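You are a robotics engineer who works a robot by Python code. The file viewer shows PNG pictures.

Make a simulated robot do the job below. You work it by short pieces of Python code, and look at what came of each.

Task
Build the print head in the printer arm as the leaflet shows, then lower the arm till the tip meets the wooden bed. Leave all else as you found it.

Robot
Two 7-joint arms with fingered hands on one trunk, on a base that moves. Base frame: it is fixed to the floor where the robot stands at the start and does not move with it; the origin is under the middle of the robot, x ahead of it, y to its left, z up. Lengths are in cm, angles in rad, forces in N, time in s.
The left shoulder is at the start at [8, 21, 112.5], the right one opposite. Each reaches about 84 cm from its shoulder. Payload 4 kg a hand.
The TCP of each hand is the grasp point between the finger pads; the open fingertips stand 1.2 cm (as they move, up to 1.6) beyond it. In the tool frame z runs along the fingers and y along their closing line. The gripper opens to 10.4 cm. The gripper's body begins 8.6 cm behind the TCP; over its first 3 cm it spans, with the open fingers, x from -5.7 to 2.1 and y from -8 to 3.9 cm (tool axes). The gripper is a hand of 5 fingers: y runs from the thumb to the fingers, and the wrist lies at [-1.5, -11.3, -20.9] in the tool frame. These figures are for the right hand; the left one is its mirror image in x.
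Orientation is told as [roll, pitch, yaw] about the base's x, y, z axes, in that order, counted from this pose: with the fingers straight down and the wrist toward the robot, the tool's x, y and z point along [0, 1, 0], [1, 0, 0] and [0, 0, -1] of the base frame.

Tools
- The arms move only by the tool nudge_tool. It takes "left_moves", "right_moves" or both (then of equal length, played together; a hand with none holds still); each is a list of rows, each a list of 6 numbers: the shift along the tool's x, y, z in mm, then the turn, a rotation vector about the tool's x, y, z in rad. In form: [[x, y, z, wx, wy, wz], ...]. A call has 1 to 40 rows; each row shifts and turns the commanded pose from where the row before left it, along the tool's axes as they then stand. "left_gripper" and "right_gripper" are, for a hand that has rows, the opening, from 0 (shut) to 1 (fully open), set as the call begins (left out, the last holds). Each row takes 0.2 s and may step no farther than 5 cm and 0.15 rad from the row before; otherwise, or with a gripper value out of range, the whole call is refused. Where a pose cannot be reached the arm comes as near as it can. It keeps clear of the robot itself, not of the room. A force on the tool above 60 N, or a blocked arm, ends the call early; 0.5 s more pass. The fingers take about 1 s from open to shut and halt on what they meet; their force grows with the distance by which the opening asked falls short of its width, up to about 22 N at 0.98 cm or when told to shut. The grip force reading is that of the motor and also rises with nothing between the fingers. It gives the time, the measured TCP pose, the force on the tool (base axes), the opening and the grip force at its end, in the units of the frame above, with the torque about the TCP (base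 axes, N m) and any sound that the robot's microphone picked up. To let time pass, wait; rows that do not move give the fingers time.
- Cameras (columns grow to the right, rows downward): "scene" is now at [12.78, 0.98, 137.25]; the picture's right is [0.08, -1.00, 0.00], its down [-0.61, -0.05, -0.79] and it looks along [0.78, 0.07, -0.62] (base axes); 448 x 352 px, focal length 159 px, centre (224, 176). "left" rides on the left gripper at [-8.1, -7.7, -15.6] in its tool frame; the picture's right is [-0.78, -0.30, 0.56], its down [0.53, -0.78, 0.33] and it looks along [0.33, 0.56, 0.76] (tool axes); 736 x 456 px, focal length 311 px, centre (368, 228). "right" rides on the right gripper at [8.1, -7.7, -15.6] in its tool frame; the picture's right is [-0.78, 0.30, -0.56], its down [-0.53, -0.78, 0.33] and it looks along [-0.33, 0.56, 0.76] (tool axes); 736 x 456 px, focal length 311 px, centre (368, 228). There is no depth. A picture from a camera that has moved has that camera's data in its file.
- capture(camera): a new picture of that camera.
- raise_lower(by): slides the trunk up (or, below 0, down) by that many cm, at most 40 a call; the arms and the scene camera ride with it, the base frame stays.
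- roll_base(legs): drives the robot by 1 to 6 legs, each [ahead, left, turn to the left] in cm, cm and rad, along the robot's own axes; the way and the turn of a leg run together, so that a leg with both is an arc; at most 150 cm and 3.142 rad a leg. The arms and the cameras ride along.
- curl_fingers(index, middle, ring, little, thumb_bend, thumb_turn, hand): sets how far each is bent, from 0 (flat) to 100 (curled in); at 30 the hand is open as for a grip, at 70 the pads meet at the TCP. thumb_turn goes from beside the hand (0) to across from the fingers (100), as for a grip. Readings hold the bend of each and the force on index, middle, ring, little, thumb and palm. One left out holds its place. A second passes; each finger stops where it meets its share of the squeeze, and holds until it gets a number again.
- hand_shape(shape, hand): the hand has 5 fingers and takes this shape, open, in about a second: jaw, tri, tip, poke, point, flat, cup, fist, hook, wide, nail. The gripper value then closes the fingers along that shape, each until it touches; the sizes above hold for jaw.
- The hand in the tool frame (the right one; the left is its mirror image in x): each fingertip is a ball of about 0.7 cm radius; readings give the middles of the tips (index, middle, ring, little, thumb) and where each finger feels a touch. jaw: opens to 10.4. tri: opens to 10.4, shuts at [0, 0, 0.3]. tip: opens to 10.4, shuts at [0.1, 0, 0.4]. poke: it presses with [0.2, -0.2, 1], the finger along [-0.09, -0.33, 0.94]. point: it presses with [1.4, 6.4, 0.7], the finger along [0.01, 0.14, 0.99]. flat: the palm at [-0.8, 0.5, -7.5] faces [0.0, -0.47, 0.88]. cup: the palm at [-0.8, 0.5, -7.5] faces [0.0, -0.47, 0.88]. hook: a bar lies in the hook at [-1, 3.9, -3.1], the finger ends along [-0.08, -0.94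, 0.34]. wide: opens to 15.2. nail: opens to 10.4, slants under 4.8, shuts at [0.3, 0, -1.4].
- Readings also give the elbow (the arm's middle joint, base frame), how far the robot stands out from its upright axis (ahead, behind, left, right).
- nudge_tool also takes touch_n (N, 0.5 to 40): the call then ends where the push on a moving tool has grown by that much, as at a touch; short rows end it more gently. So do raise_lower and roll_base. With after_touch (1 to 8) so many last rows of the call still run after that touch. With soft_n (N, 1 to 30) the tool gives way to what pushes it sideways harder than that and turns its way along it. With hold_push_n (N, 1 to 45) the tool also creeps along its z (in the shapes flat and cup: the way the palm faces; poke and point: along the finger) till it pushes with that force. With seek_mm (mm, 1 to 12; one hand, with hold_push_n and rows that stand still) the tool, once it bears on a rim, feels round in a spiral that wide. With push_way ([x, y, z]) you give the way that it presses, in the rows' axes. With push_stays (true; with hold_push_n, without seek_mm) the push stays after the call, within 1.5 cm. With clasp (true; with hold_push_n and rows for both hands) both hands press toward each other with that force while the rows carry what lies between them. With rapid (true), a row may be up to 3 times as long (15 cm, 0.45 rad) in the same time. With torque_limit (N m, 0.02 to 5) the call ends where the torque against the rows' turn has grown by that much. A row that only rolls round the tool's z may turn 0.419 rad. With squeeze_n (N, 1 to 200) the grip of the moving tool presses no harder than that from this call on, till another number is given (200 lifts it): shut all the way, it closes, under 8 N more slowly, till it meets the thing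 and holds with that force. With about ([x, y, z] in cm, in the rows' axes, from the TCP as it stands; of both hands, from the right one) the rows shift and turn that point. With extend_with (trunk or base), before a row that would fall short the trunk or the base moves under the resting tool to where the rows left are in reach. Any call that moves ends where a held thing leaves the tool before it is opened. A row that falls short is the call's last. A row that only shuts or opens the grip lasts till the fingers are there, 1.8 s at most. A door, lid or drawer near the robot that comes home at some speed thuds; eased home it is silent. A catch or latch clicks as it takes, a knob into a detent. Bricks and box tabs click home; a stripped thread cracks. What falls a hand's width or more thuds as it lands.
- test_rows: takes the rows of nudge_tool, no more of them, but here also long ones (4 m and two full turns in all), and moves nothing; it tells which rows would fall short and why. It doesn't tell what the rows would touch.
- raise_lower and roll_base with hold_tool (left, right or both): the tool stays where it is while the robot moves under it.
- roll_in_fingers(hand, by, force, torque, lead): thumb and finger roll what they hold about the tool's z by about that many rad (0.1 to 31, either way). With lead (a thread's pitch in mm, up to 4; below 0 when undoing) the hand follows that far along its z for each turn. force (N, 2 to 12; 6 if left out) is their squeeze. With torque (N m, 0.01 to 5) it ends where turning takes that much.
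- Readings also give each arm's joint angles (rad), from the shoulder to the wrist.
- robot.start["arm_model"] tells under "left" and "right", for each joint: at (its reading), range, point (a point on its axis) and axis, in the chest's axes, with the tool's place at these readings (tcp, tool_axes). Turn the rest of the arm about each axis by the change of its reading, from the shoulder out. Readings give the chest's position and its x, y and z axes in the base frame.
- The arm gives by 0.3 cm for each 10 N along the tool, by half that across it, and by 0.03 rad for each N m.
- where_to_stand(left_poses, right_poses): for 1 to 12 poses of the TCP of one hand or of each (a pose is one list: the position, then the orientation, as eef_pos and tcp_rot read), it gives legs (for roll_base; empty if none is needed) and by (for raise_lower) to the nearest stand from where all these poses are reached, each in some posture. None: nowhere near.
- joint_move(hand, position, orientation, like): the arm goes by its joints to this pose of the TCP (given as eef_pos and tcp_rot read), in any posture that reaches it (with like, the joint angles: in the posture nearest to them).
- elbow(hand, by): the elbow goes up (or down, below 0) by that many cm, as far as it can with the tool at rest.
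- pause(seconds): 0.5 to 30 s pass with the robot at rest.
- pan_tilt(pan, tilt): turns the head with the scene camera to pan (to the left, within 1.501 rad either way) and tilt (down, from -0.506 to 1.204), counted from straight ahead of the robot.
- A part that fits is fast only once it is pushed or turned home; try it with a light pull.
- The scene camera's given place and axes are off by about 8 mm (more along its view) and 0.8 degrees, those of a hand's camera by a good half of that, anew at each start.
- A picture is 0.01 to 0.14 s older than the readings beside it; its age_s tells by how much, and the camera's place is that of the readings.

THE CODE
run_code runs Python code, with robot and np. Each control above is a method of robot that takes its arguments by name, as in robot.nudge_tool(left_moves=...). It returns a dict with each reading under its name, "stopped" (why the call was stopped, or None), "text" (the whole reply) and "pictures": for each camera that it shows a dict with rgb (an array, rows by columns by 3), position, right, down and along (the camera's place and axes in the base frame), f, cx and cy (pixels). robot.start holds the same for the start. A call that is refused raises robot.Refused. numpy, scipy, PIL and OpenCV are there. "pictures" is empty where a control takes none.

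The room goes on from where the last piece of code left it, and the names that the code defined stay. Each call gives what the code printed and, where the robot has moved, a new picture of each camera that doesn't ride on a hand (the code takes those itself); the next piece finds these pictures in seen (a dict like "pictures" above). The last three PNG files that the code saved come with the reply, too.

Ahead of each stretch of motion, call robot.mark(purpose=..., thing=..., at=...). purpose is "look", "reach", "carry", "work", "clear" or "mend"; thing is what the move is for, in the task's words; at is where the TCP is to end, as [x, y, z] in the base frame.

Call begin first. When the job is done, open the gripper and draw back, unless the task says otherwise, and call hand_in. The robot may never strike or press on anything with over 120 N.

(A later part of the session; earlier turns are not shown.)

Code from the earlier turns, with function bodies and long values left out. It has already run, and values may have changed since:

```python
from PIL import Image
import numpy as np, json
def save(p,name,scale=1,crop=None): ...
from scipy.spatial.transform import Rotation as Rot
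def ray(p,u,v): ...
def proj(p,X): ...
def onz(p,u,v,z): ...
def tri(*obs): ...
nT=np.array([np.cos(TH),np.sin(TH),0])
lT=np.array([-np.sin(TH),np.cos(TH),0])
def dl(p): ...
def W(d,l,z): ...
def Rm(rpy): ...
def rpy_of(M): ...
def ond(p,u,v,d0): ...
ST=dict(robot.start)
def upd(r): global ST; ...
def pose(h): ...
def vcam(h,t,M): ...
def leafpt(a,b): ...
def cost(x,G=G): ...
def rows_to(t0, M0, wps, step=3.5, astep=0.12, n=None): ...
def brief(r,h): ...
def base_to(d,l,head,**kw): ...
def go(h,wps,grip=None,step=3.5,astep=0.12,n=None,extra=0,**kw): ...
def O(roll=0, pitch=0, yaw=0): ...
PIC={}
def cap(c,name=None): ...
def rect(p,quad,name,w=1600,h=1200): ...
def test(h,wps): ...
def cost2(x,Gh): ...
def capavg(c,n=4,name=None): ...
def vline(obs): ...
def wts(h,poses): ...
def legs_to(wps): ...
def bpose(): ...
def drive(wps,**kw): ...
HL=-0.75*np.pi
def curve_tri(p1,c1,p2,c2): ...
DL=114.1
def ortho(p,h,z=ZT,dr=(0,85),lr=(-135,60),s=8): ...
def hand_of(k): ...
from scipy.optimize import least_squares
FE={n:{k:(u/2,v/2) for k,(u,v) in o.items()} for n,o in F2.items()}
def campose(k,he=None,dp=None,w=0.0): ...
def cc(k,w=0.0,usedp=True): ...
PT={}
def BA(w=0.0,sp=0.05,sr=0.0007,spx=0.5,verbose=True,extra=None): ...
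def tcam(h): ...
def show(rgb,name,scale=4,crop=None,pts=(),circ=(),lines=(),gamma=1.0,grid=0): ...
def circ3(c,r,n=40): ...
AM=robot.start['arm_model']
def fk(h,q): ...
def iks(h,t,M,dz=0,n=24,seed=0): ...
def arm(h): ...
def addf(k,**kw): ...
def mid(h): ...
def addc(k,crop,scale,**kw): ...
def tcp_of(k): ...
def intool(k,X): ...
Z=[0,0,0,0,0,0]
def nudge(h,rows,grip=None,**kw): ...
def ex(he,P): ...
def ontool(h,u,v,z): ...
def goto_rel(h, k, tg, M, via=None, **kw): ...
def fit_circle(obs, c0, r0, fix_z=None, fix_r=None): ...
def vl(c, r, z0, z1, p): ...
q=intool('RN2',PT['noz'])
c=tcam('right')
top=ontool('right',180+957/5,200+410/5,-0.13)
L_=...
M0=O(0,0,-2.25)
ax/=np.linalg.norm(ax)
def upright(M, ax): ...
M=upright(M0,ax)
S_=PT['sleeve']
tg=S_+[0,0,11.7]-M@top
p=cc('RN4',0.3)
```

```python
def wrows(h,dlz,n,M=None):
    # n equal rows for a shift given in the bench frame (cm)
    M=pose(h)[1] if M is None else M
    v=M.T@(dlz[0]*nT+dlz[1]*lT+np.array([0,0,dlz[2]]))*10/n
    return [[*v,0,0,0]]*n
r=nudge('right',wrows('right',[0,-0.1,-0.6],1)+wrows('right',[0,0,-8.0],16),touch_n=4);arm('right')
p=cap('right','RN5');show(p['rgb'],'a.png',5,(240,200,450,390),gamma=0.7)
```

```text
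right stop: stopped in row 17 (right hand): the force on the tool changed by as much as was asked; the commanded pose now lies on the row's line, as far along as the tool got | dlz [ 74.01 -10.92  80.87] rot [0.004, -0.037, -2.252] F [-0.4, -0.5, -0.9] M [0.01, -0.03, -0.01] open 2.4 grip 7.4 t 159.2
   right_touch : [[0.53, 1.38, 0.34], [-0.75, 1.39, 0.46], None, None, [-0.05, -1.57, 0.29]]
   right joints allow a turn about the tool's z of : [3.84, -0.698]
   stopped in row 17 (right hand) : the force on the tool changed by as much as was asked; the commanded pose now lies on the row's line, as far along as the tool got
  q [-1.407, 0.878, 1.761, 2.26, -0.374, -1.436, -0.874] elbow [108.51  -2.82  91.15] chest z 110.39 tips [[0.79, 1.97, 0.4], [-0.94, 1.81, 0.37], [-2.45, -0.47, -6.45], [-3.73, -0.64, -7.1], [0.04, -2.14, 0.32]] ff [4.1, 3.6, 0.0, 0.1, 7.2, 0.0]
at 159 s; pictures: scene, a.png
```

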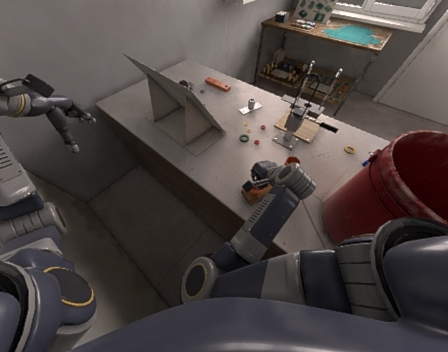

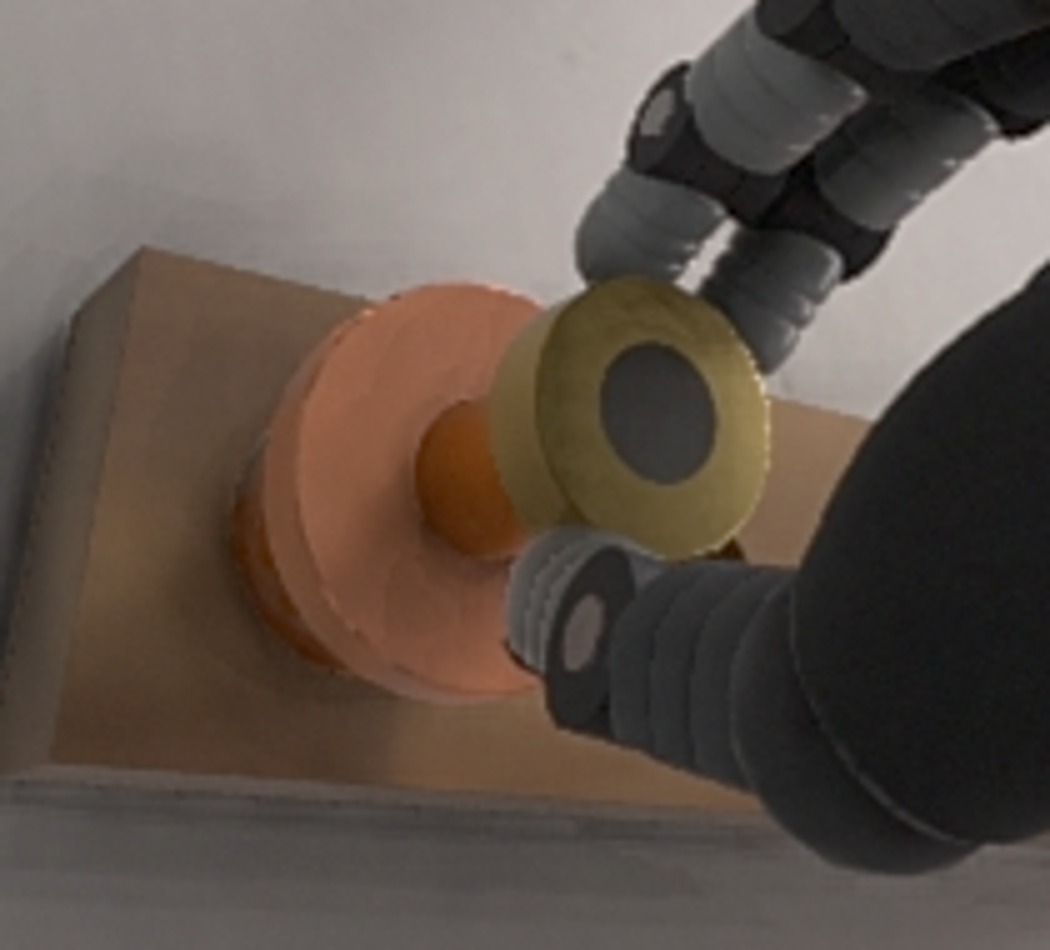

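```python
robot.mark(purpose='reach',thing='orange sleeve',at=list(PT['sleeve']))
r=nudge('right',[Z,Z],grip=0.67)
cap('right','RN6')
M=O(0,0,-2.25);tg=PT['sleeve']-M@np.array([0.0,-0.1,0]);tg[2]=77.03
r=goto_rel('right','RN6',tg,M,step=1.3);arm('right')
p=cap('right','RN7');p=cc('RN7',0.3);show(p['rgb'],'a.png',4,(270,180,480,400),gamma=0.7,lines=[proj(p,circ3(PT['sleeve'],2.67))])
print(intool('RN7',PT['sleeve']))
```

```text
right stop: None | dlz [ 74.01 -10.9   80.85] rot [0.006, -0.036, -2.251] F [0.9, -0.7, -0.2] M [-0.02, 0.01, -0.02] open 6.73 grip 0.1 t 161.1
   left_mean force : [-0.12, 0.0, -0.18]
   right_mean force : [0.0, -0.19, -0.19]
   right joints allow a turn about the tool's z of : [3.84, -0.698]
right stop: None | dlz [ 74.16 -11.39  77.07] rot [0.006, 0.0, -2.25] F [0.6, 0.1, 0.7] M [0.02, -0.01, 0.02] open 6.73 grip 0.2 t 162.1
   right joints allow a turn about the tool's z of : [0.873, -0.873]
  q [-1.452, 0.841, 1.864, 2.171, -0.325, -1.344, -0.862] elbow [109.43  -1.31  90.52] chest z 110.4 tips [[0.92, 4.09, 0.4], [-0.88, 4.15, 0.38], [-2.51, -0.66, -5.62], [-3.58, -0.82, -6.21], [0.0, -4.34, 0.21]] ff [0.0, 0.0, 0.1, 0.0, 0.1, 0.0]
[-0.18 -0.05 -0.05]
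at 162 s; pictures: scene, a.png
```

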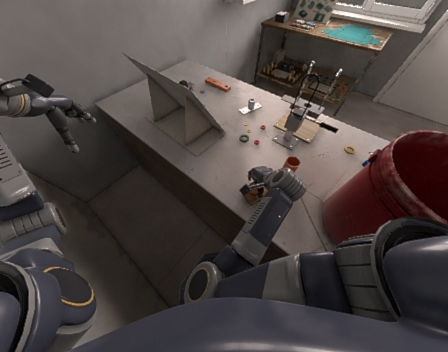

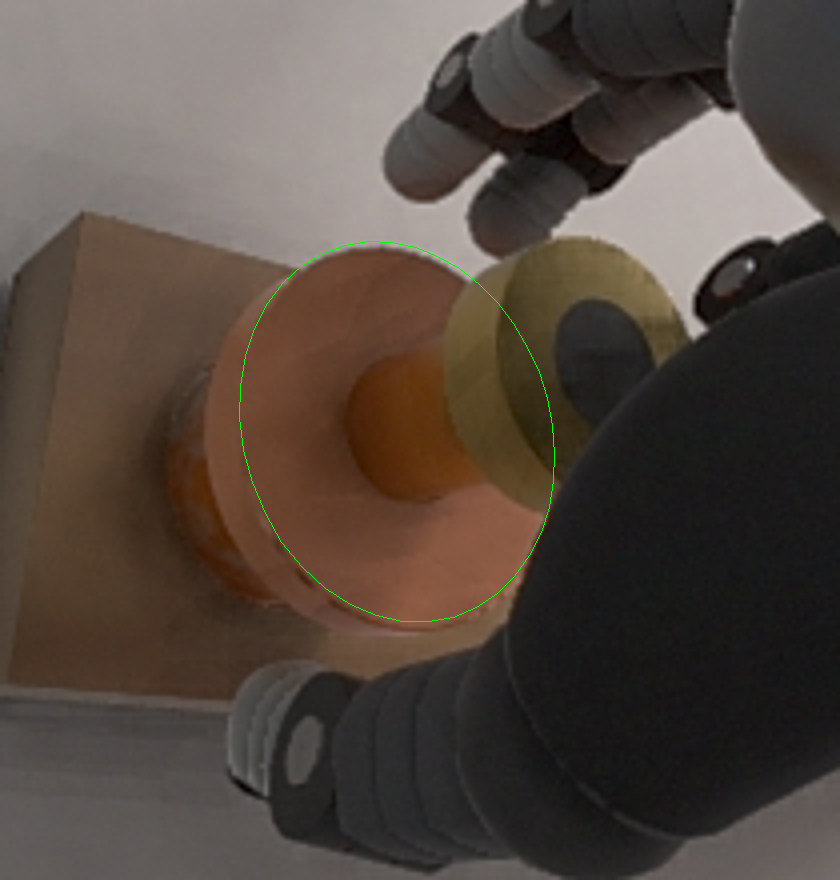

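```python
robot.mark(purpose='carry',thing='orange sleeve with nozzle',at=list(W(20.5,-15.6,85)))
r=nudge('right',[[-1.5,0,1,0,0,0],Z,Z],grip=0,squeeze_n=15);arm('right')
r=nudge('right',[[0,0,-8,0,0,0]]*5+[[0,0,-15,0,0,0]]*3);arm('right')
p=capavg('right',2,'RN8');show(p['rgb'],'a.png',4,(240,180,480,400),gamma=0.7)
```

```text
right stop: None | dlz [ 73.97 -11.22  76.94] rot [0.006, 0.0, -2.25] F [0.4, -1.2, 0.0] M [-0.02, 0.0, 0.0] open 4.89 grip 4.7 t 163.2
   left_mean force : [-0.16, -0.12, 0.43]
   right_mean force : [-0.21, 0.33, -0.02]
   right_touch : [[0.76, 2.41, 0.41], [-0.71, 2.33, 0.37], None, None, [0.01, -2.83, 0.3]]
   right joints allow a turn about the tool's z of : [0.873, -0.873]
  q [-1.447, 0.838, 1.862, 2.169, -0.321, -1.346, -0.864] elbow [108.97  -1.73  90.48] chest z 110.4 tips [[0.94, 2.85, 0.41], [-0.91, 3.05, 0.4], [-2.51, -0.66, -5.62], [-3.58, -0.82, -6.21], [-0.09, -3.49, 0.24]] ff [1.2, 1.0, 0.1, 0.0, 1.8, 0.1]
right stop: None | dlz [ 73.83 -11.28  85.46] rot [0.002, 0.001, -2.251] F [0.6, 0.2, -1.8] M [0.03, 0.01, 0.01] open 4.42 grip 14.7 t 165.3
   right_touch : [[0.93, 2.35, 0.35], [-0.67, 2.45, 0.36], None, None, [0.01, -2.83, 0.3]]
   right joints allow a turn about the tool's z of : [3.84, -1.92]
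  q [-1.243, 0.955, 1.485, 2.271, -0.583, -1.618, -0.866] elbow [106.07  -6.19  92.93] chest z 110.42 tips [[0.91, 2.73, 0.41], [-0.84, 2.86, 0.36], [-2.55, -0.38, -6.68], [-3.68, -0.58, -7.24], [-0.12, -3.32, 0.27]] ff [7.5, 6.3, 0.1, 0.0, 14.3, 0.0]
at 165 s; pictures: scene, a.png
```

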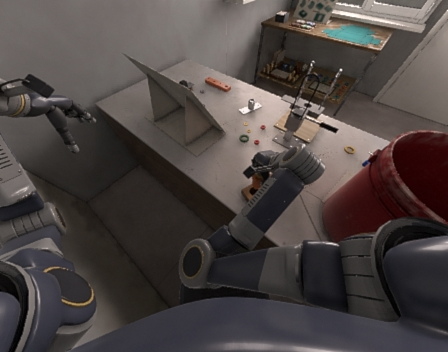

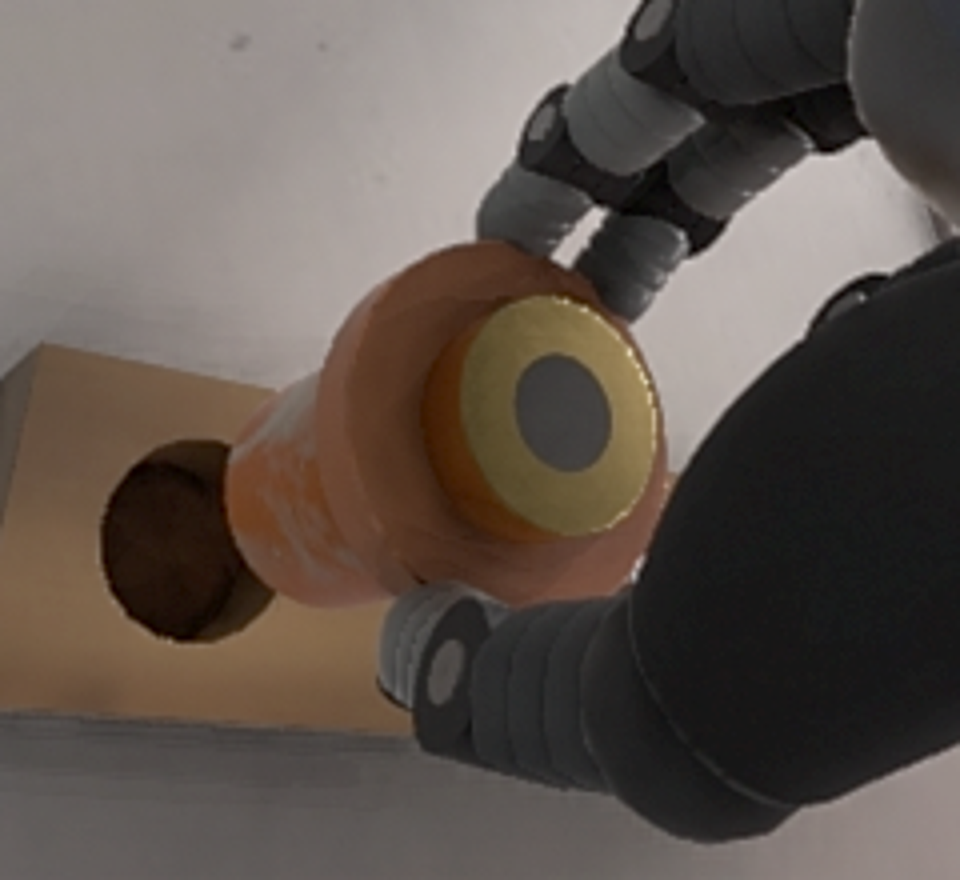

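```python
def tilt(M): return np.degrees(np.arccos(-M[2,2]))
q0=np.array(ST['right_joint angles']);dz=15
tgt=W(57,22,120);Mt=O(0,-0.2,-2.95)
sols=iks('right',tgt,Mt,dz,24)
for m,q,e in sols[:10]: print(round(m,2),q,e)
def simpath(h,q0,q1,dz=0,tip=(0,0,10)):
    for s in np.linspace(0,1,9):
        t,M,pts=fk(h,q0+(q1-q0)*s);tp=dl(t+M@np.array(tip))+[0,0,dz]
        print(round(s,2),'tcp',dl(t)+[0,0,dz],'tip',tp,'rb',round(np.hypot(tp[0]-59.6,tp[1]-28.3),1),'tilt',round(tilt(M)),'elb',dl(pts[3])+[0,0,dz])
print('left');
for m,q,e in iks('left',W(63.75,-7.15,80.4),O(0,0,-2.42),dz,12)[:5]: print(round(m,2),q,e)
```

```text
0.2 [ 0.13  1.97  1.24  2.04 -1.23 -1.71 -1.57] [ 72.74  -3.61 136.44]
0.06 [ 1.7   1.12 -0.46  2.04  1.03 -1.95  0.25] [ 78.43  36.25 110.66]
0.06 [0.24 1.72 1.1  2.04 2.11 1.95 1.69] [ 69.21  -2.13 129.08]
0.04 [0.25 1.7  1.09 2.04 2.13 1.97 1.71] [ 68.94  -1.88 128.39]
0.03 [ 1.67  1.1  -0.42  2.04  1.01 -1.97  0.23] [ 77.85  35.56 110.29]
0.0 [ 0.27  1.66  1.06  2.04 -0.97 -2.01 -1.41] [ 68.49  -1.38 127.18]
0.0 [0.06 2.16 1.33 2.04 1.79 1.51 1.52] [ 76.11  -3.14 141.8 ]
0.0 [ 1.63  1.09 -0.38  2.04 -2.17  2.01 -2.94] [ 77.1   34.61 109.85]
0.0 [ 0.27  1.66  1.06  2.04 -0.97 -2.01 -1.41] [ 68.48  -1.36 127.15]
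0.0 [ 1.87  1.21 -0.63  2.04 -1.98  1.79 -2.81] [ 81.76  39.74 113.27]
left
0.44 [-0.84  0.99 -0.97  0.47  0.13 -1.12  1.42] [ 98.89 -14.97 108.08]
0.44 [-0.98  0.91 -0.32  0.47 -0.37 -1.1   1.27] [101.19 -11.06 105.54]
0.44 [-1.07  0.9   0.04  0.47 -0.64 -1.07  1.2 ] [102.06  -8.46 105.23]
0.44 [-1.17  0.92  0.46  0.47 -0.96 -1.01  1.13] [102.63  -5.3  105.87]
0.42 [-1.09  0.9   0.12  0.47  2.44  1.06 -1.96] [102.22  -7.82 105.27]
at 165 s; pictures: none, as the robot has not moved
```

```python
for tgt,Mt in ((W(48,22,121),O(0,-0.2,-3.0)),(W(46,18,121),O(0,-0.25,-3.0))):
    for m,q,e in iks('right',tgt,Mt,17,16)[:5]: print(round(m,2),q,e)
    print()
r=test('right',[(W(60,-3,100),O(0,-0.15,-2.6)),(W(48,20,104),O(0,-0.25,-3.0))])
```

```text
0.38 [ 0.22  1.74  1.26  1.78 -0.98 -1.63 -1.27] [ 69.76  -2.7  131.93]
0.13 [ 1.39  1.07 -0.32  1.78  0.65 -1.88  0.05] [ 73.11  29.79 111.28]
0.12 [ 1.37  1.06 -0.3   1.78  0.63 -1.89  0.04] [ 72.88  29.3  111.13]
0.11 [ 1.76  1.28 -0.8   1.78 -2.11  1.57 -2.82] [ 78.79  39.16 117.6 ]
0.1 [0.15 2.06 1.51 1.78 1.91 1.34 1.73] [ 73.52  -2.4  141.44]

0.46 [ 0.1   1.69  1.24  1.79 -0.91 -1.54 -1.17] [ 71.72  -5.39 130.26]
0.31 [ 1.48  1.13 -0.6   1.79  0.74 -1.69  0.27] [ 73.98  32.71 113.25]
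0.27 [ 1.41  1.1  -0.51  1.79  0.67 -1.74  0.21] [ 73.19  30.8  112.15]
0.26 [0.05 1.91 1.41 1.79 2.06 1.35 1.84] [ 74.    -5.66 137.02]
0.24 [ 1.61  1.23 -0.77  1.79 -2.27  1.58 -2.77] [ 75.76  36.32 116.17]

every row is in reach
right fingertips at the last pose, as now bent (base frame): [[81.0, 50.4, 104.3], [80.2, 52.0, 104.3], [83.6, 55.7, 110.3], [83.3, 56.9, 110.7], [85.7, 54.1, 102.9]]
at 165 s; pictures: scene
```

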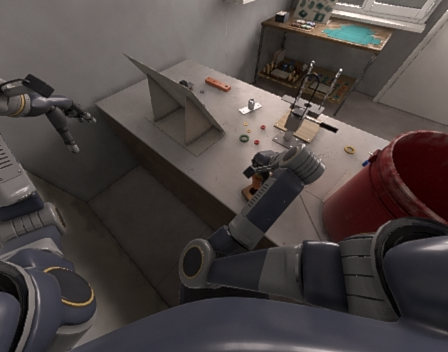

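```python
r=upd(robot.raise_lower(by=17));brief(r,'right')
r=go('right',[(W(60,-3,117),O(0,-0.15,-2.6)),(W(48,20,121),O(0,-0.25,-3.0))]);arm('right')
print(dl(ST['left_eef_pos']),ST['left_tcp_rot']);arm('left')
```

```text
right stop: None | dlz [ 73.9  -11.31 102.29] rot [0.002, 0.001, -2.251] F [0.2, -0.6, -2.5] M [0.02, 0.02, 0.01] open 4.42 grip 14.8 t 167.9
   right_touch : [[1.04, 2.44, 0.49], [-0.66, 2.36, 0.46], None, None, [-0.03, -2.84, 0.3]]
right stop: None | dlz [ 47.78  19.96 121.24] rot [-0.005, -0.248, -3.001] F [-0.1, 0.3, -1.2] M [0.05, -0.02, -0.06] open 4.37 grip 14.9 t 171.5
   right_touch : [[0.93, 2.34, 0.38], [-0.63, 2.45, 0.39], None, None, [-0.03, -2.77, 0.29]]
   right joints allow a turn about the tool's z of : [2.793, -0.873]
  q [0.168, 1.663, 1.201, 1.845, -0.881, -1.656, -1.22] elbow [ 70.59  -3.77 129.38] chest z 127.43 tips [[0.91, 2.73, 0.41], [-0.84, 2.86, 0.36], [-2.55, -0.38, -6.68], [-3.68, -0.58, -7.24], [0.01, -3.33, 0.29]] ff [7.5, 6.7, 0.0, 0.1, 14.7, 0.0]
[104.33 -53.76 119.26] [-0.001, 0.001, -1.997]
  q [0.848, 1.145, -0.447, 1.735, 0.801, -2.005, 0.131] elbow [126.07 -41.16 113.6 ] chest z 127.43 tips [[-0.65, 5.78, 0.34], [1.05, 5.89, 0.38], [2.84, 5.98, -0.09], [4.33, 5.71, -1.91], [-0.01, -5.87, 0.26]] ff [0.0, 0.0, 0.1, 0.0, 0.0, 0.0]
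at 172 s; pictures: scene
```

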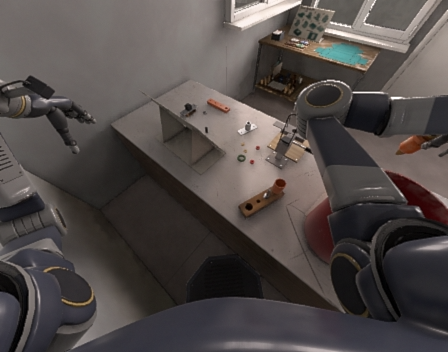

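```python
au=PT['aug'];print(dl(au))
M=O(0,0,-2.48)
wp=[(W(86,-31,101),O(0,0,-2.4)),(W(70,-13,90),O(0,0,-2.46)),(au+[0,0,4],M)]
r=test('left',wp+[(au-[0,0,1.5],M)])
if 'every row' in r['text']:
    robot.mark(purpose='reach',thing='auger',at=list(au-[0,0,1.2]))
    upd(robot.hand_shape(shape='tri',hand='left'))
    r=go('left',wp,grip=0.25);arm('left')
    p=capavg('left',2,'LU1');save(p,'l.png',2)
```

```text
[63.73 -7.16 81.59]
every row is in reach
left fingertips at the last pose, as now bent (base frame): [[103.8, 27.9, 79.9], [105.2, 26.9, 79.8], [106.6, 25.9, 80.2], [108.0, 25.4, 82.1], [110.4, 37.5, 80.0]]
left stop: None | dlz [63.49 -7.03 85.81] rot [0.001, 0.003, -2.477] F [0.1, -0.8, 0.4] M [0.01, -0.02, 0.03] open 2.61 grip 0.0 t 177.2
   right_touch : [[0.88, 2.4, 0.45], [-0.66, 2.4, 0.39], None, None, [0.01, -2.86, 0.31]]
   left joints allow a turn about the tool's z of : [1.745, -0.349]
  q [-0.721, 1.033, -1.152, 0.672, 0.278, -1.21, 1.395] elbow [ 97.95 -18.46 111.3 ] chest z 127.31 tips [[-0.88, 2.03, 0.48], [0.89, 2.03, 0.4], [2.49, -0.69, -5.46], [3.5, -0.78, -6.23], [0.08, -2.19, 0.31]] ff [0.0, 0.0, 0.0, 0.0, 0.0, 0.1]
at 177 s; pictures: scene, l.png
```

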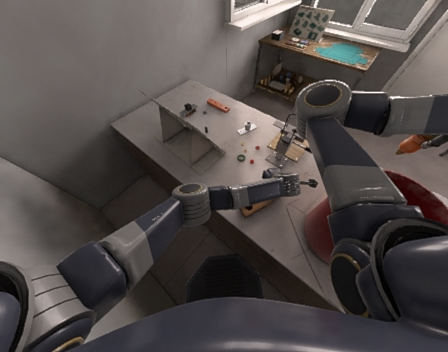

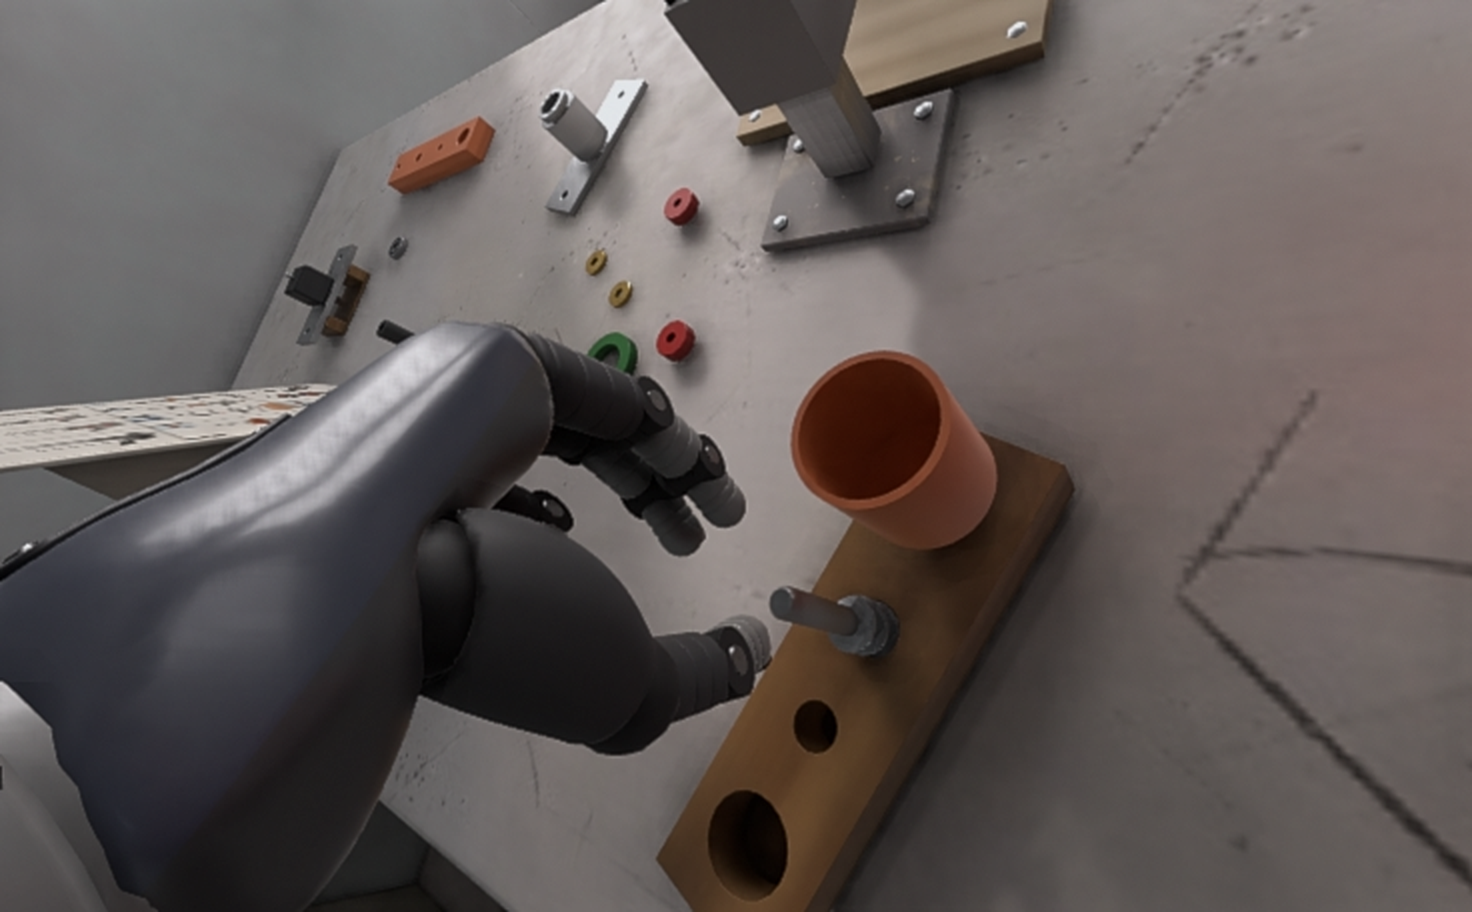

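```python
addf('LU1',aug=(783,602),hop=(868,428),red1=(671,338),red2=(677,203),w1b=(619,293),w2b=(595,262),bhF=(564,195),bhN=(621,94),btop=(552,103),cBR=(780,222),cBL=(906,197),cFL=(923,109),bBL=(1017,29),bBR=(754,117),oS=(463,135),oM=(440,147),oC=(418,157),oE=(399,167),sp2=(383,328))
BA(0.3,extra=ex);au=PT['aug'];print(dl(au),dl(PT['hop']),intool('LU1',au))
p=cc('LU1',0.3);c=tcam('left');tips=np.array(ST['left_fingertips']);uv=proj(c,tips);z=(tips-c['position'])@c['along']
show(p['rgb'],'a.png',5,(300,160,520,360),gamma=0.7,pts=uv,circ=[(*q,0.7*311/zz) for q,zz in zip(uv,z)],lines=[proj(p,circ3(PT['hop'],2.8)),proj(p,circ3(au,0.5)),proj(p,circ3([*au[:2],73.4],1.0))])
```

```text
cost 121.9 rms 0.331 n 208
L [0.4191, -0.0787, 0.5812, -0.0041, 0.0057, 0.0043] [0.0761, 0.0658, 0.0765, 0.0009, 0.0007, 0.0008]
R [-0.2129, 0.5202, 1.3452, 0.0039, 0.0005, -0.0036] [0.0513, 0.0505, 0.0665, 0.0007, 0.0007, 0.0007]
outliers [('btop', 'RG1', [0.5, -1.3]), ('lTL', 'RK2', [-1.2, -2.0])]
[63.74 -7.17 81.63] [57.61 -4.84 82.7 ] [ 0.28 -0.07  4.24]
at 177 s; pictures: a.png
```

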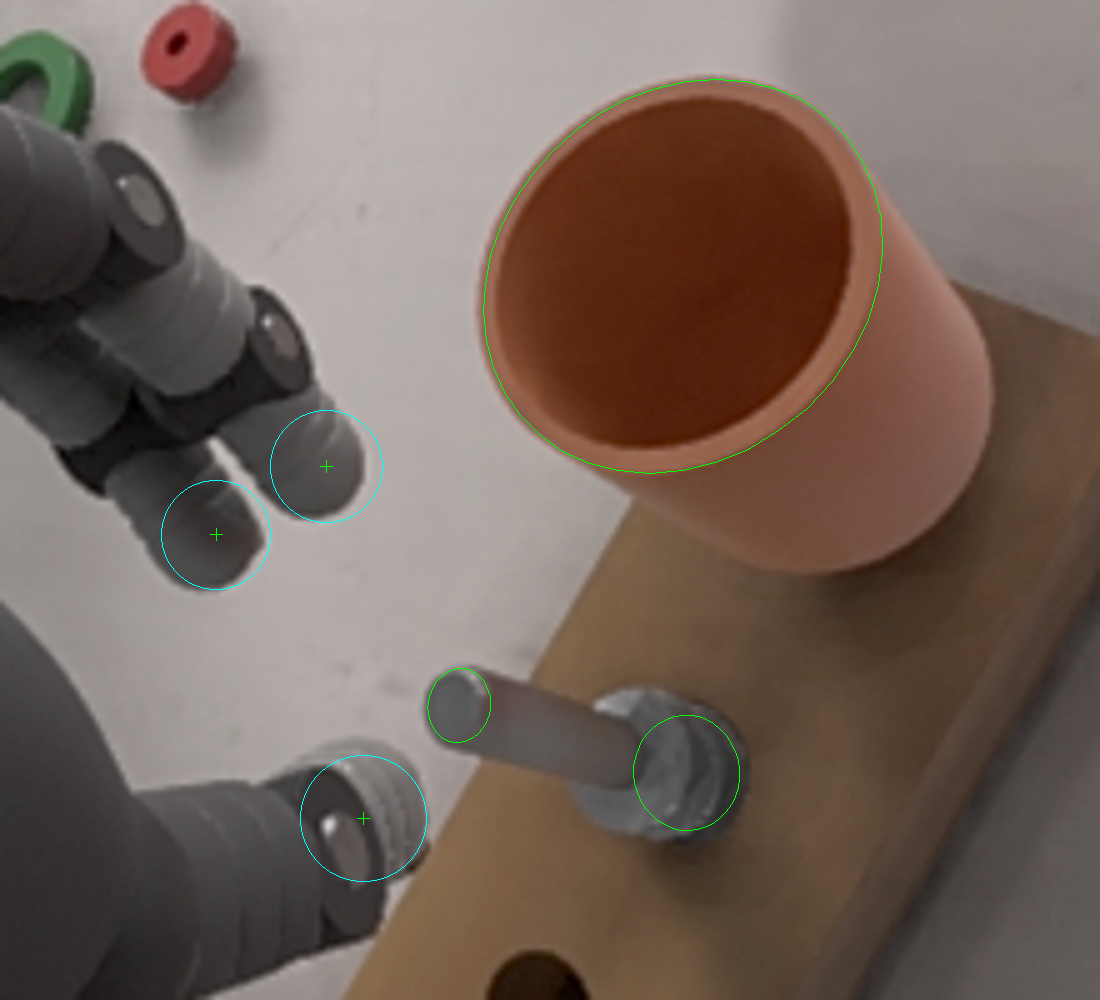

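```python
r=nudge('left',[[1.1,0,18,0,0,0],[1.1,0,18,0,0,0],[0,0,12,0,0,0],[0,0,6,0,0,0]],grip=0.22);arm('left')
p=cap('left','LU2');print(intool('LU2',PT['aug']))
show(p['rgb'],'b.png',5,(290,180,480,380),gamma=0.7)
robot.mark(purpose='carry',thing='auger',at=list(W(20.5,-15.6,97)))
r=nudge('left',[Z,Z,Z],grip=0,squeeze_n=12);arm('left')
r=nudge('left',[[0,0,-8,0,0,0]]*3+[[0,0,-15,0,0,0]]*3);arm('left')
p=capavg('left',2,'LU3');show(p['rgb'],'a.png',5,(290,200,500,400),gamma=0.7)
```

```text
left stop: None | dlz [64.01 -7.21 80.65] rot [-0.002, 0.0, -2.478] F [-0.6, -0.4, -0.7] M [-0.01, 0.0, 0.0] open 2.26 grip 0.1 t 179.2
   right_touch : [[0.89, 2.38, 0.38], [-0.71, 2.44, 0.38], None, None, [-0.03, -2.71, 0.35]]
   left joints allow a turn about the tool's z of : [1.047, -0.349]
  q [-0.792, 0.983, -1.147, 0.506, 0.243, -1.061, 1.443] elbow [ 98.93 -16.48 109.87] chest z 127.46 tips [[-0.91, 1.85, 0.36], [0.92, 1.93, 0.39], [2.49, -0.69, -5.46], [3.5, -0.78, -6.23], [0.06, -1.95, 0.32]] ff [0.0, 0.0, 0.1, 0.1, 0.0, 0.0]
[-0.1   0.11 -1.01]
left stop: None | dlz [64.03 -7.34 80.68] rot [-0.002, 0.0, -2.478] F [-1.0, 0.5, 0.2] M [0.0, 0.02, 0.01] open 0.4 grip 8.5 t 181.0
   left_mean force : [-0.07, -0.09, 0.04]
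   left_touch : [[-0.59, 0.69, 0.47], [0.37, 0.22, 0.35], None, None, [-0.04, -0.53, 0.24]]
   right_mean force : [-0.06, -0.01, -2.13]
   right_touch : [[0.97, 2.41, 0.46], [-0.73, 2.38, 0.43], None, None, [0.04, -2.78, 0.23]]
   left joints allow a turn about the tool's z of : [1.047, -0.349]
  q [-0.787, 0.981, -1.147, 0.515, 0.241, -1.065, 1.442] elbow [ 98.67 -16.44 109.96] chest z 127.46 tips [[-0.92, 0.96, 0.44], [0.93, 0.61, 0.25], [2.38, -0.71, -6.2], [3.62, -0.82, -6.82], [0.02, -1.0, 0.24]] ff [5.2, 3.0, 0.0, 0.0, 6.7, 0.0]
left stop: None | dlz [63.78 -7.3  87.37] rot [-0.002, 0.0, -2.476] F [-0.6, -0.2, -1.1] M [0.02, -0.01, -0.02] open 0.21 grip 11.5 t 182.8
   left_touch : [[-0.57, 0.68, 0.33], [0.39, 0.3, 0.16], None, None, [-0.02, -0.26, 0.17]]
   right_touch : [[0.86, 2.42, 0.5], [-0.74, 2.35, 0.42], None, None, [-0.05, -2.72, 0.37]]
   left joints allow a turn about the tool's z of : [1.745, -0.524]
  q [-0.682, 1.037, -1.157, 0.754, 0.278, -1.265, 1.389] elbow [ 98.35 -19.1  111.41] chest z 127.3 tips [[-0.99, 0.99, 0.51], [0.88, 0.24, 0.17], [2.47, -0.55, -6.49], [3.72, -0.65, -7.1], [0.02, -0.73, 0.19]] ff [9.0, 3.3, 0.0, 0.0, 8.9, 0.0]
at 183 s; pictures: scene, b.png, a.png
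```

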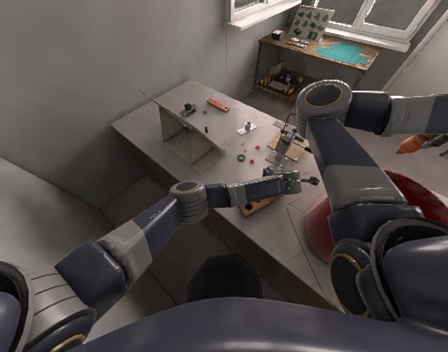

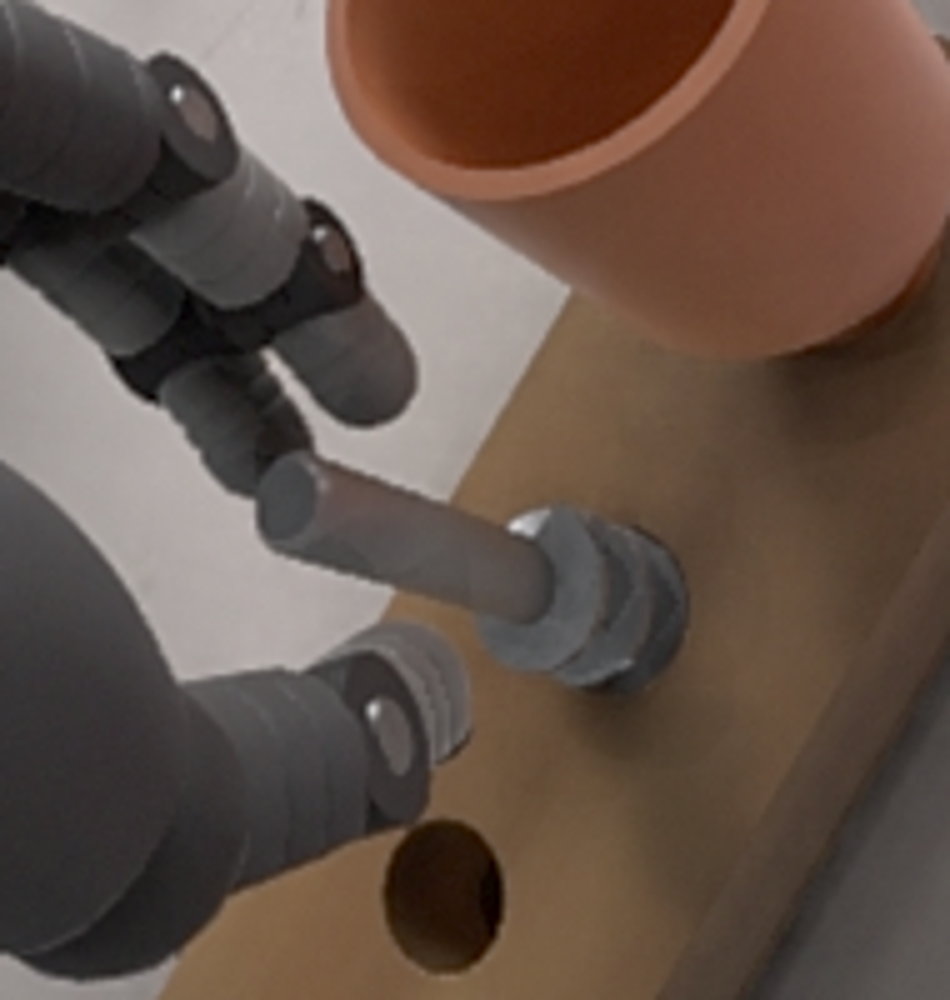

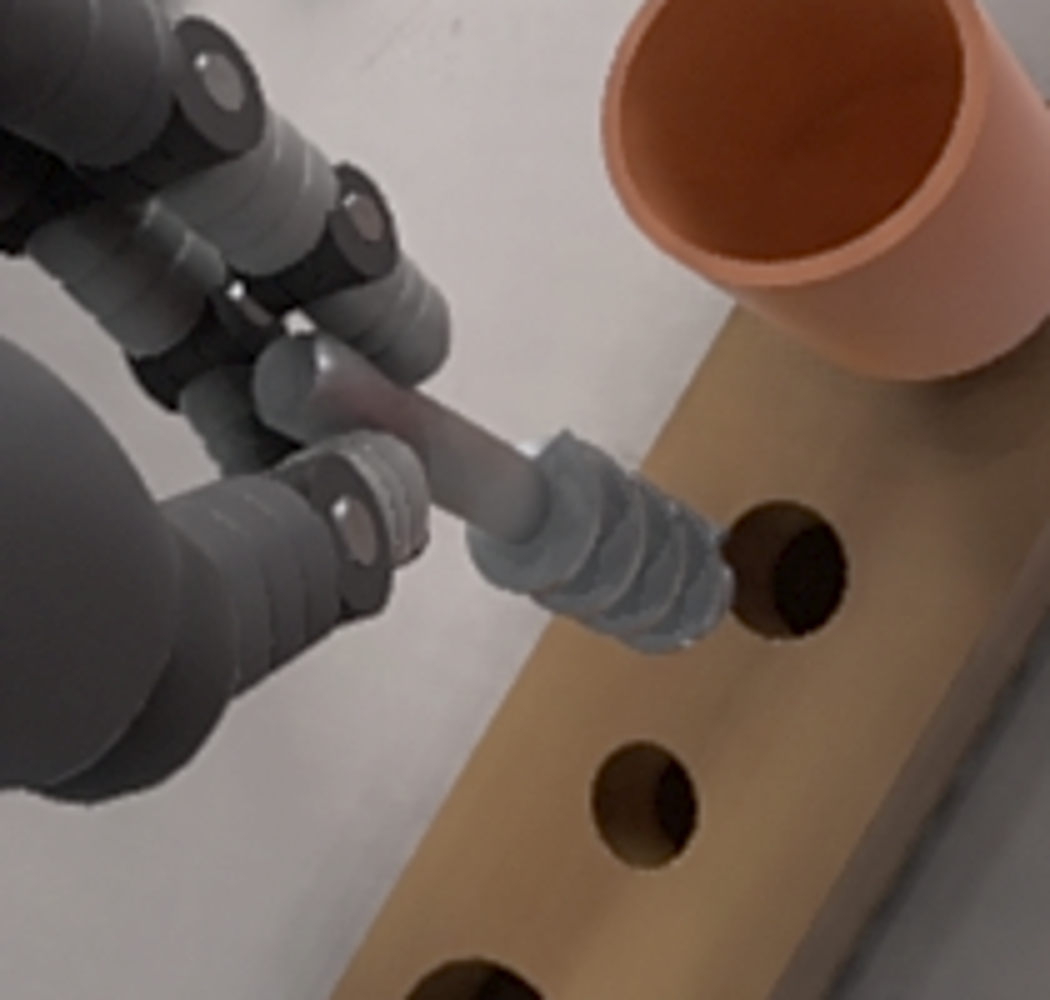

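```python
def RB_(a,b,z):
    x,y,h=ST['robot x, y, heading'];return np.array([x+a*np.cos(h)-b*np.sin(h),y+a*np.sin(h)+b*np.cos(h),z])
r=go('left',[(W(72,-14,95),O(0,0,-2.45)),(RB_(46,21,113),O(0,0,HL))]);arm('left')
r=upd(robot.raise_lower(by=18));brief(r,'left')
tgt=RB_(45,-22,135);Mt=O(0,-0.15,HL)
sols=iks('right',tgt,Mt,0,24)
for m,q,e in sols[:10]: print(round(m,2),q,e)
```

```text
left stop: None | dlz [ 96.59 -41.68 112.91] rot [-0.002, -0.002, -2.364] F [0.2, 0.2, -1.0] M [-0.01, 0.01, 0.01] open 0.13 grip 12.0 t 186.5
   left_touch : [[-0.63, 0.77, 0.37], [0.42, 0.3, 0.33], None, None, [-0.09, -0.16, 0.36]]
   right_touch : [[0.75, 2.41, 0.32], [-0.67, 2.45, 0.36], None, None, [0.0, -2.79, 0.33]]
   left joints allow a turn about the tool's z of : [2.967, -1.222]
  q [0.932, 1.223, -1.028, 2.07, 0.941, -1.777, 0.771] elbow [129.34 -42.05 116.1 ] chest z 127.29 tips [[-0.99, 0.99, 0.51], [0.91, 0.35, 0.24], [2.47, -0.55, -6.49], [3.72, -0.65, -7.1], [-0.06, -0.62, 0.2]] ff [11.8, 4.3, 0.0, 0.0, 9.3, 0.1]
left stop: None | dlz [ 96.57 -41.7  130.74] rot [-0.002, 0.001, -2.356] F [-0.2, -0.1, -1.9] M [0.01, -0.03, -0.02] open 0.01 grip 12.1 t 189.3
   left_touch : [[-0.62, 0.69, 0.41], [0.35, 0.45, 0.34], None, None, [-0.11, -0.15, 0.3]]
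   right_touch : [[0.83, 2.31, 0.32], [-0.75, 2.32, 0.36], None, None, [0.08, -2.76, 0.35]]
0.39 [-0.98  1.66  1.21  2.18  2.03  1.52  1.97] [101.05 -13.94 147.33]
0.39 [ 1.09  1.43 -1.07  2.18  1.06 -1.61  0.9 ] [ 65.67  25.56 140.14]
0.32 [-0.91  1.48  1.11  2.18 -1.01 -1.68 -1.08] [ 98.75 -14.32 141.97]
0.3 [ 1.04  1.34 -1.    2.18  1.   -1.71  0.85] [ 65.73  23.8  137.35]
0.26 [-0.87  1.42  1.06  2.18 -0.96 -1.75 -1.04] [ 97.61 -14.18 139.86]
0.25 [ 1.    1.28 -0.96  2.18 -2.19  1.76 -2.33] [ 65.9   22.6  135.72]
0.23 [ 1.28  1.93 -1.34  2.18 -1.84  1.11 -2.03] [ 69.45  30.2  155.57]
0.08 [ 1.32  2.09 -1.41  2.18  1.36 -0.96  1.16] [ 71.66  30.05 159.86]
0.0 [-0.66  1.14  0.82  2.18 -0.71 -2.01 -0.79] [ 91.43 -11.55 131.55]
0.0 [-0.66  1.14  0.82  2.18 -0.71 -2.01 -0.79] [ 91.43 -11.55 131.55]
at 189 s; pictures: scene
```

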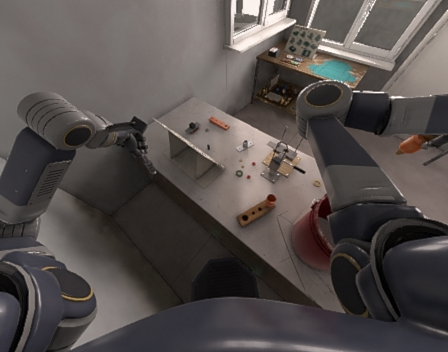

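```python
arm('left');print(ST['left_bend'])
p=capavg('left',3,'LU4')
im=Image.new('RGB',(1500,750))
im.paste(show(PIC['LU3']['rgb'],None,5,(300,210,450,360),gamma=0.7),(0,0));im.paste(show(p['rgb'],None,5,(300,210,450,360),gamma=0.7),(750,0));im.save('a.png')
```

```text
q [0.93, 1.22, -1.03, 2.072, 0.934, -1.784, 0.778] elbow [129.   -41.98 133.96] chest z 145.44 tips [[-0.91, 1.03, 0.55], [0.91, 0.35, 0.24], [2.47, -0.55, -6.49], [3.72, -0.65, -7.1], [-0.15, -0.81, 0.29]] ff [11.3, 3.0, 0.0, 0.0, 9.1, 0.0]
[67.0, 71.0, 100.0, 100.0, 69.0, 100.0]
at 189 s; pictures: a.png
```

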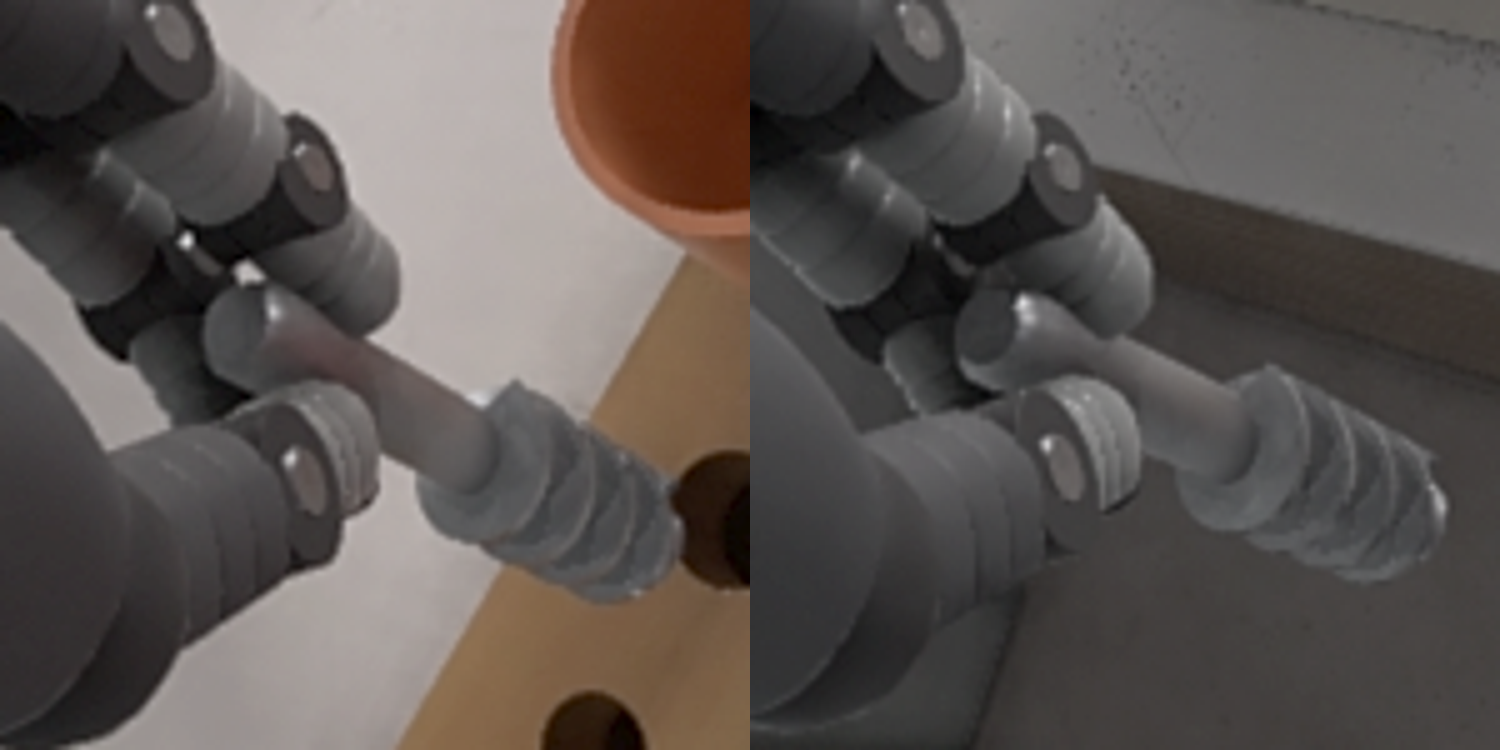

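```python
def ik_near(h,t,M,qs,dz=0,w=0.01):
    lo,hi=np.array(AM[h]['range']).T;qs=np.clip(qs,lo+1e-3,hi-1e-3)
    def f(q):
        a,B,_=fk(h,q);return np.r_[a+[0,0,dz]-t,20*Rot.from_matrix(B@M.T).as_rotvec(),w*(q-qs)]
    s=least_squares(f,qs,bounds=(lo,hi));return s.x,np.linalg.norm(s.fun[:6])
tgt=RB_(49,-24,134);Mt=O(0,-0.15,HL)
q1,e=ik_near('right',tgt,Mt,np.array([0.7,1.1,-0.6,1.9,0.7,-1.8,0.4]));print(q1,e)
simpath('right',np.array(ST['right_joint angles']),q1)
```

```text
[ 0.75  0.99 -0.68  2.04  0.64 -1.89  0.44] 1.6175392301694767e-06
0.0 tcp [ 47.89  20.27 139.38] tip [ 45.43  19.93 129.7 ] rb 16.5 tilt 14 elb [ 70.1   -3.88 147.55]
0.12 tcp [ 46.53  21.81 146.72] tip [ 42.09  21.92 137.76] rb 18.6 tilt 26 elb [ 68.59  -1.98 144.61]
0.25 tcp [ 46.18  20.21 153.23] tip [ 40.17  20.55 145.24] rb 20.9 tilt 37 elb [ 67.44   0.25 141.73]
0.38 tcp [ 46.52  15.69 157.59] tip [ 39.52  15.82 150.45] rb 23.6 tilt 44 elb [ 66.7    2.72 138.97]
0.5 tcp [ 47.42   9.14 158.77] tip [ 40.09   8.64 151.98] rb 27.7 tilt 47 elb [ 66.37   5.34 136.35]
0.62 tcp [ 49.07   1.86 156.33] tip [ 42.15   0.6  149.23] rb 32.7 tilt 45 elb [ 66.48   8.02 133.91]
0.75 tcp [ 51.85  -4.73 150.63] tip [ 46.14  -6.51 142.62] rb 37.3 tilt 37 elb [ 66.98  10.66 131.65]
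0.88 tcp [ 56.22  -9.49 142.69] tip [ 52.52 -11.25 133.57] rb 40.2 tilt 24 elb [ 67.86  13.17 129.57]
1.0 tcp [ 62.42 -11.76 134.  ] tip [ 61.36 -12.82 124.11] rb 41.2 tilt 9 elb [ 69.07  15.48 127.69]
at 189 s; pictures: none, as the robot has not moved
```

```python
robot.mark(purpose='carry',thing='orange sleeve with nozzle, and auger',at=list(W(20.5,-15.6,97)))
r=go('right',[(RB_(45,-24,136),O(0,-0.15,HL))]);arm('right');arm('left')
upd(robot.pan_tilt(pan=-1.3,tilt=0.7))
for l in (36,66,96):
    r=drive([(DL-0.1,l,HL)]);print('   ',ST['left_opening'],ST['left_finger forces'],ST['right_opening'],dl(ST['left_elbow'])[0])
    if r['stopped']: break
```

```text
right stop: None | dlz [ 65.19  -9.09 136.26] rot [0.004, -0.153, -2.353] F [0.4, 0.5, -1.0] M [0.01, 0.0, 0.03] open 4.42 grip 14.7 t 192.5
   left_touch : [[-0.62, 0.73, 0.43], [0.44, 0.33, 0.32], None, None, [-0.09, -0.14, 0.3]]
   right_touch : [[0.79, 2.47, 0.4], [-0.66, 2.34, 0.42], None, None, [0.07, -2.73, 0.3]]
   right joints allow a turn about the tool's z of : [2.618, -0.698]
  q [-0.822, 1.583, 1.098, 2.155, -1.059, -1.717, -1.171] elbow [ 96.54 -15.01 144.58] chest z 145.25 tips [[0.91, 2.73, 0.41], [-0.84, 2.86, 0.36], [-2.55, -0.38, -6.68], [-3.68, -0.58, -7.24], [-0.11, -3.34, 0.23]] ff [8.3, 6.0, 0.1, 0.1, 14.4, 0.0]
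  q [0.929, 1.225, -1.023, 2.07, 0.941, -1.787, 0.778] elbow [129.11 -41.91 133.85] chest z 145.25 tips [[-0.91, 1.03, 0.55], [0.91, 0.35, 0.24], [2.47, -0.55, -6.49], [3.72, -0.65, -7.1], [0.01, -0.79, 0.23]] ff [11.0, 3.5, 0.0, 0.0, 9.2, 0.1]
base stop: None [113.377, 36.763, -2.351] [50.8, 27.0, 52.0, 30.4] t 215.0
   left_touch : [[-0.61, 0.7, 0.43], [0.41, 0.31, 0.29], None, None, [-0.12, -0.15, 0.32]]
   right_touch : [[0.88, 2.43, 0.38], [-0.68, 2.43, 0.41], None, None, [0.01, -2.85, 0.35]]
    0.01 [11.1, 3.4, 0.1, 0.0, 9.2, 0.1] 4.35 128.80582297089347
base stop: None [114.34, 65.324, -2.359] [50.9, 27.0, 52.1, 30.3] t 234.7
   left_touch : [[-0.66, 0.7, 0.53], [0.37, 0.4, 0.33], None, None, [-0.08, -0.24, 0.32]]
   right_touch : [[0.94, 2.44, 0.38], [-0.75, 2.26, 0.35], None, None, [-0.02, -2.77, 0.3]]
    0.07 [11.1, 6.2, 0.1, 0.1, 7.9, 0.1] 4.36 129.1129684483413
base stop: None [114.458, 96.593, -2.355] [50.7, 27.0, 52.1, 30.4] t 256.1
   left_touch : [[-0.61, 0.74, 0.45], [0.41, 0.33, 0.31], None, None, [-0.06, -0.19, 0.33]]
   right_touch : [[0.92, 2.26, 0.44], [-0.7, 2.31, 0.35], None, None, [0.19, -2.72, 0.33]]
    0.07 [11.2, 6.2, 0.0, 0.1, 7.9, 0.0] 4.42 129.13279919212277
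at 256 s; pictures: scene
```

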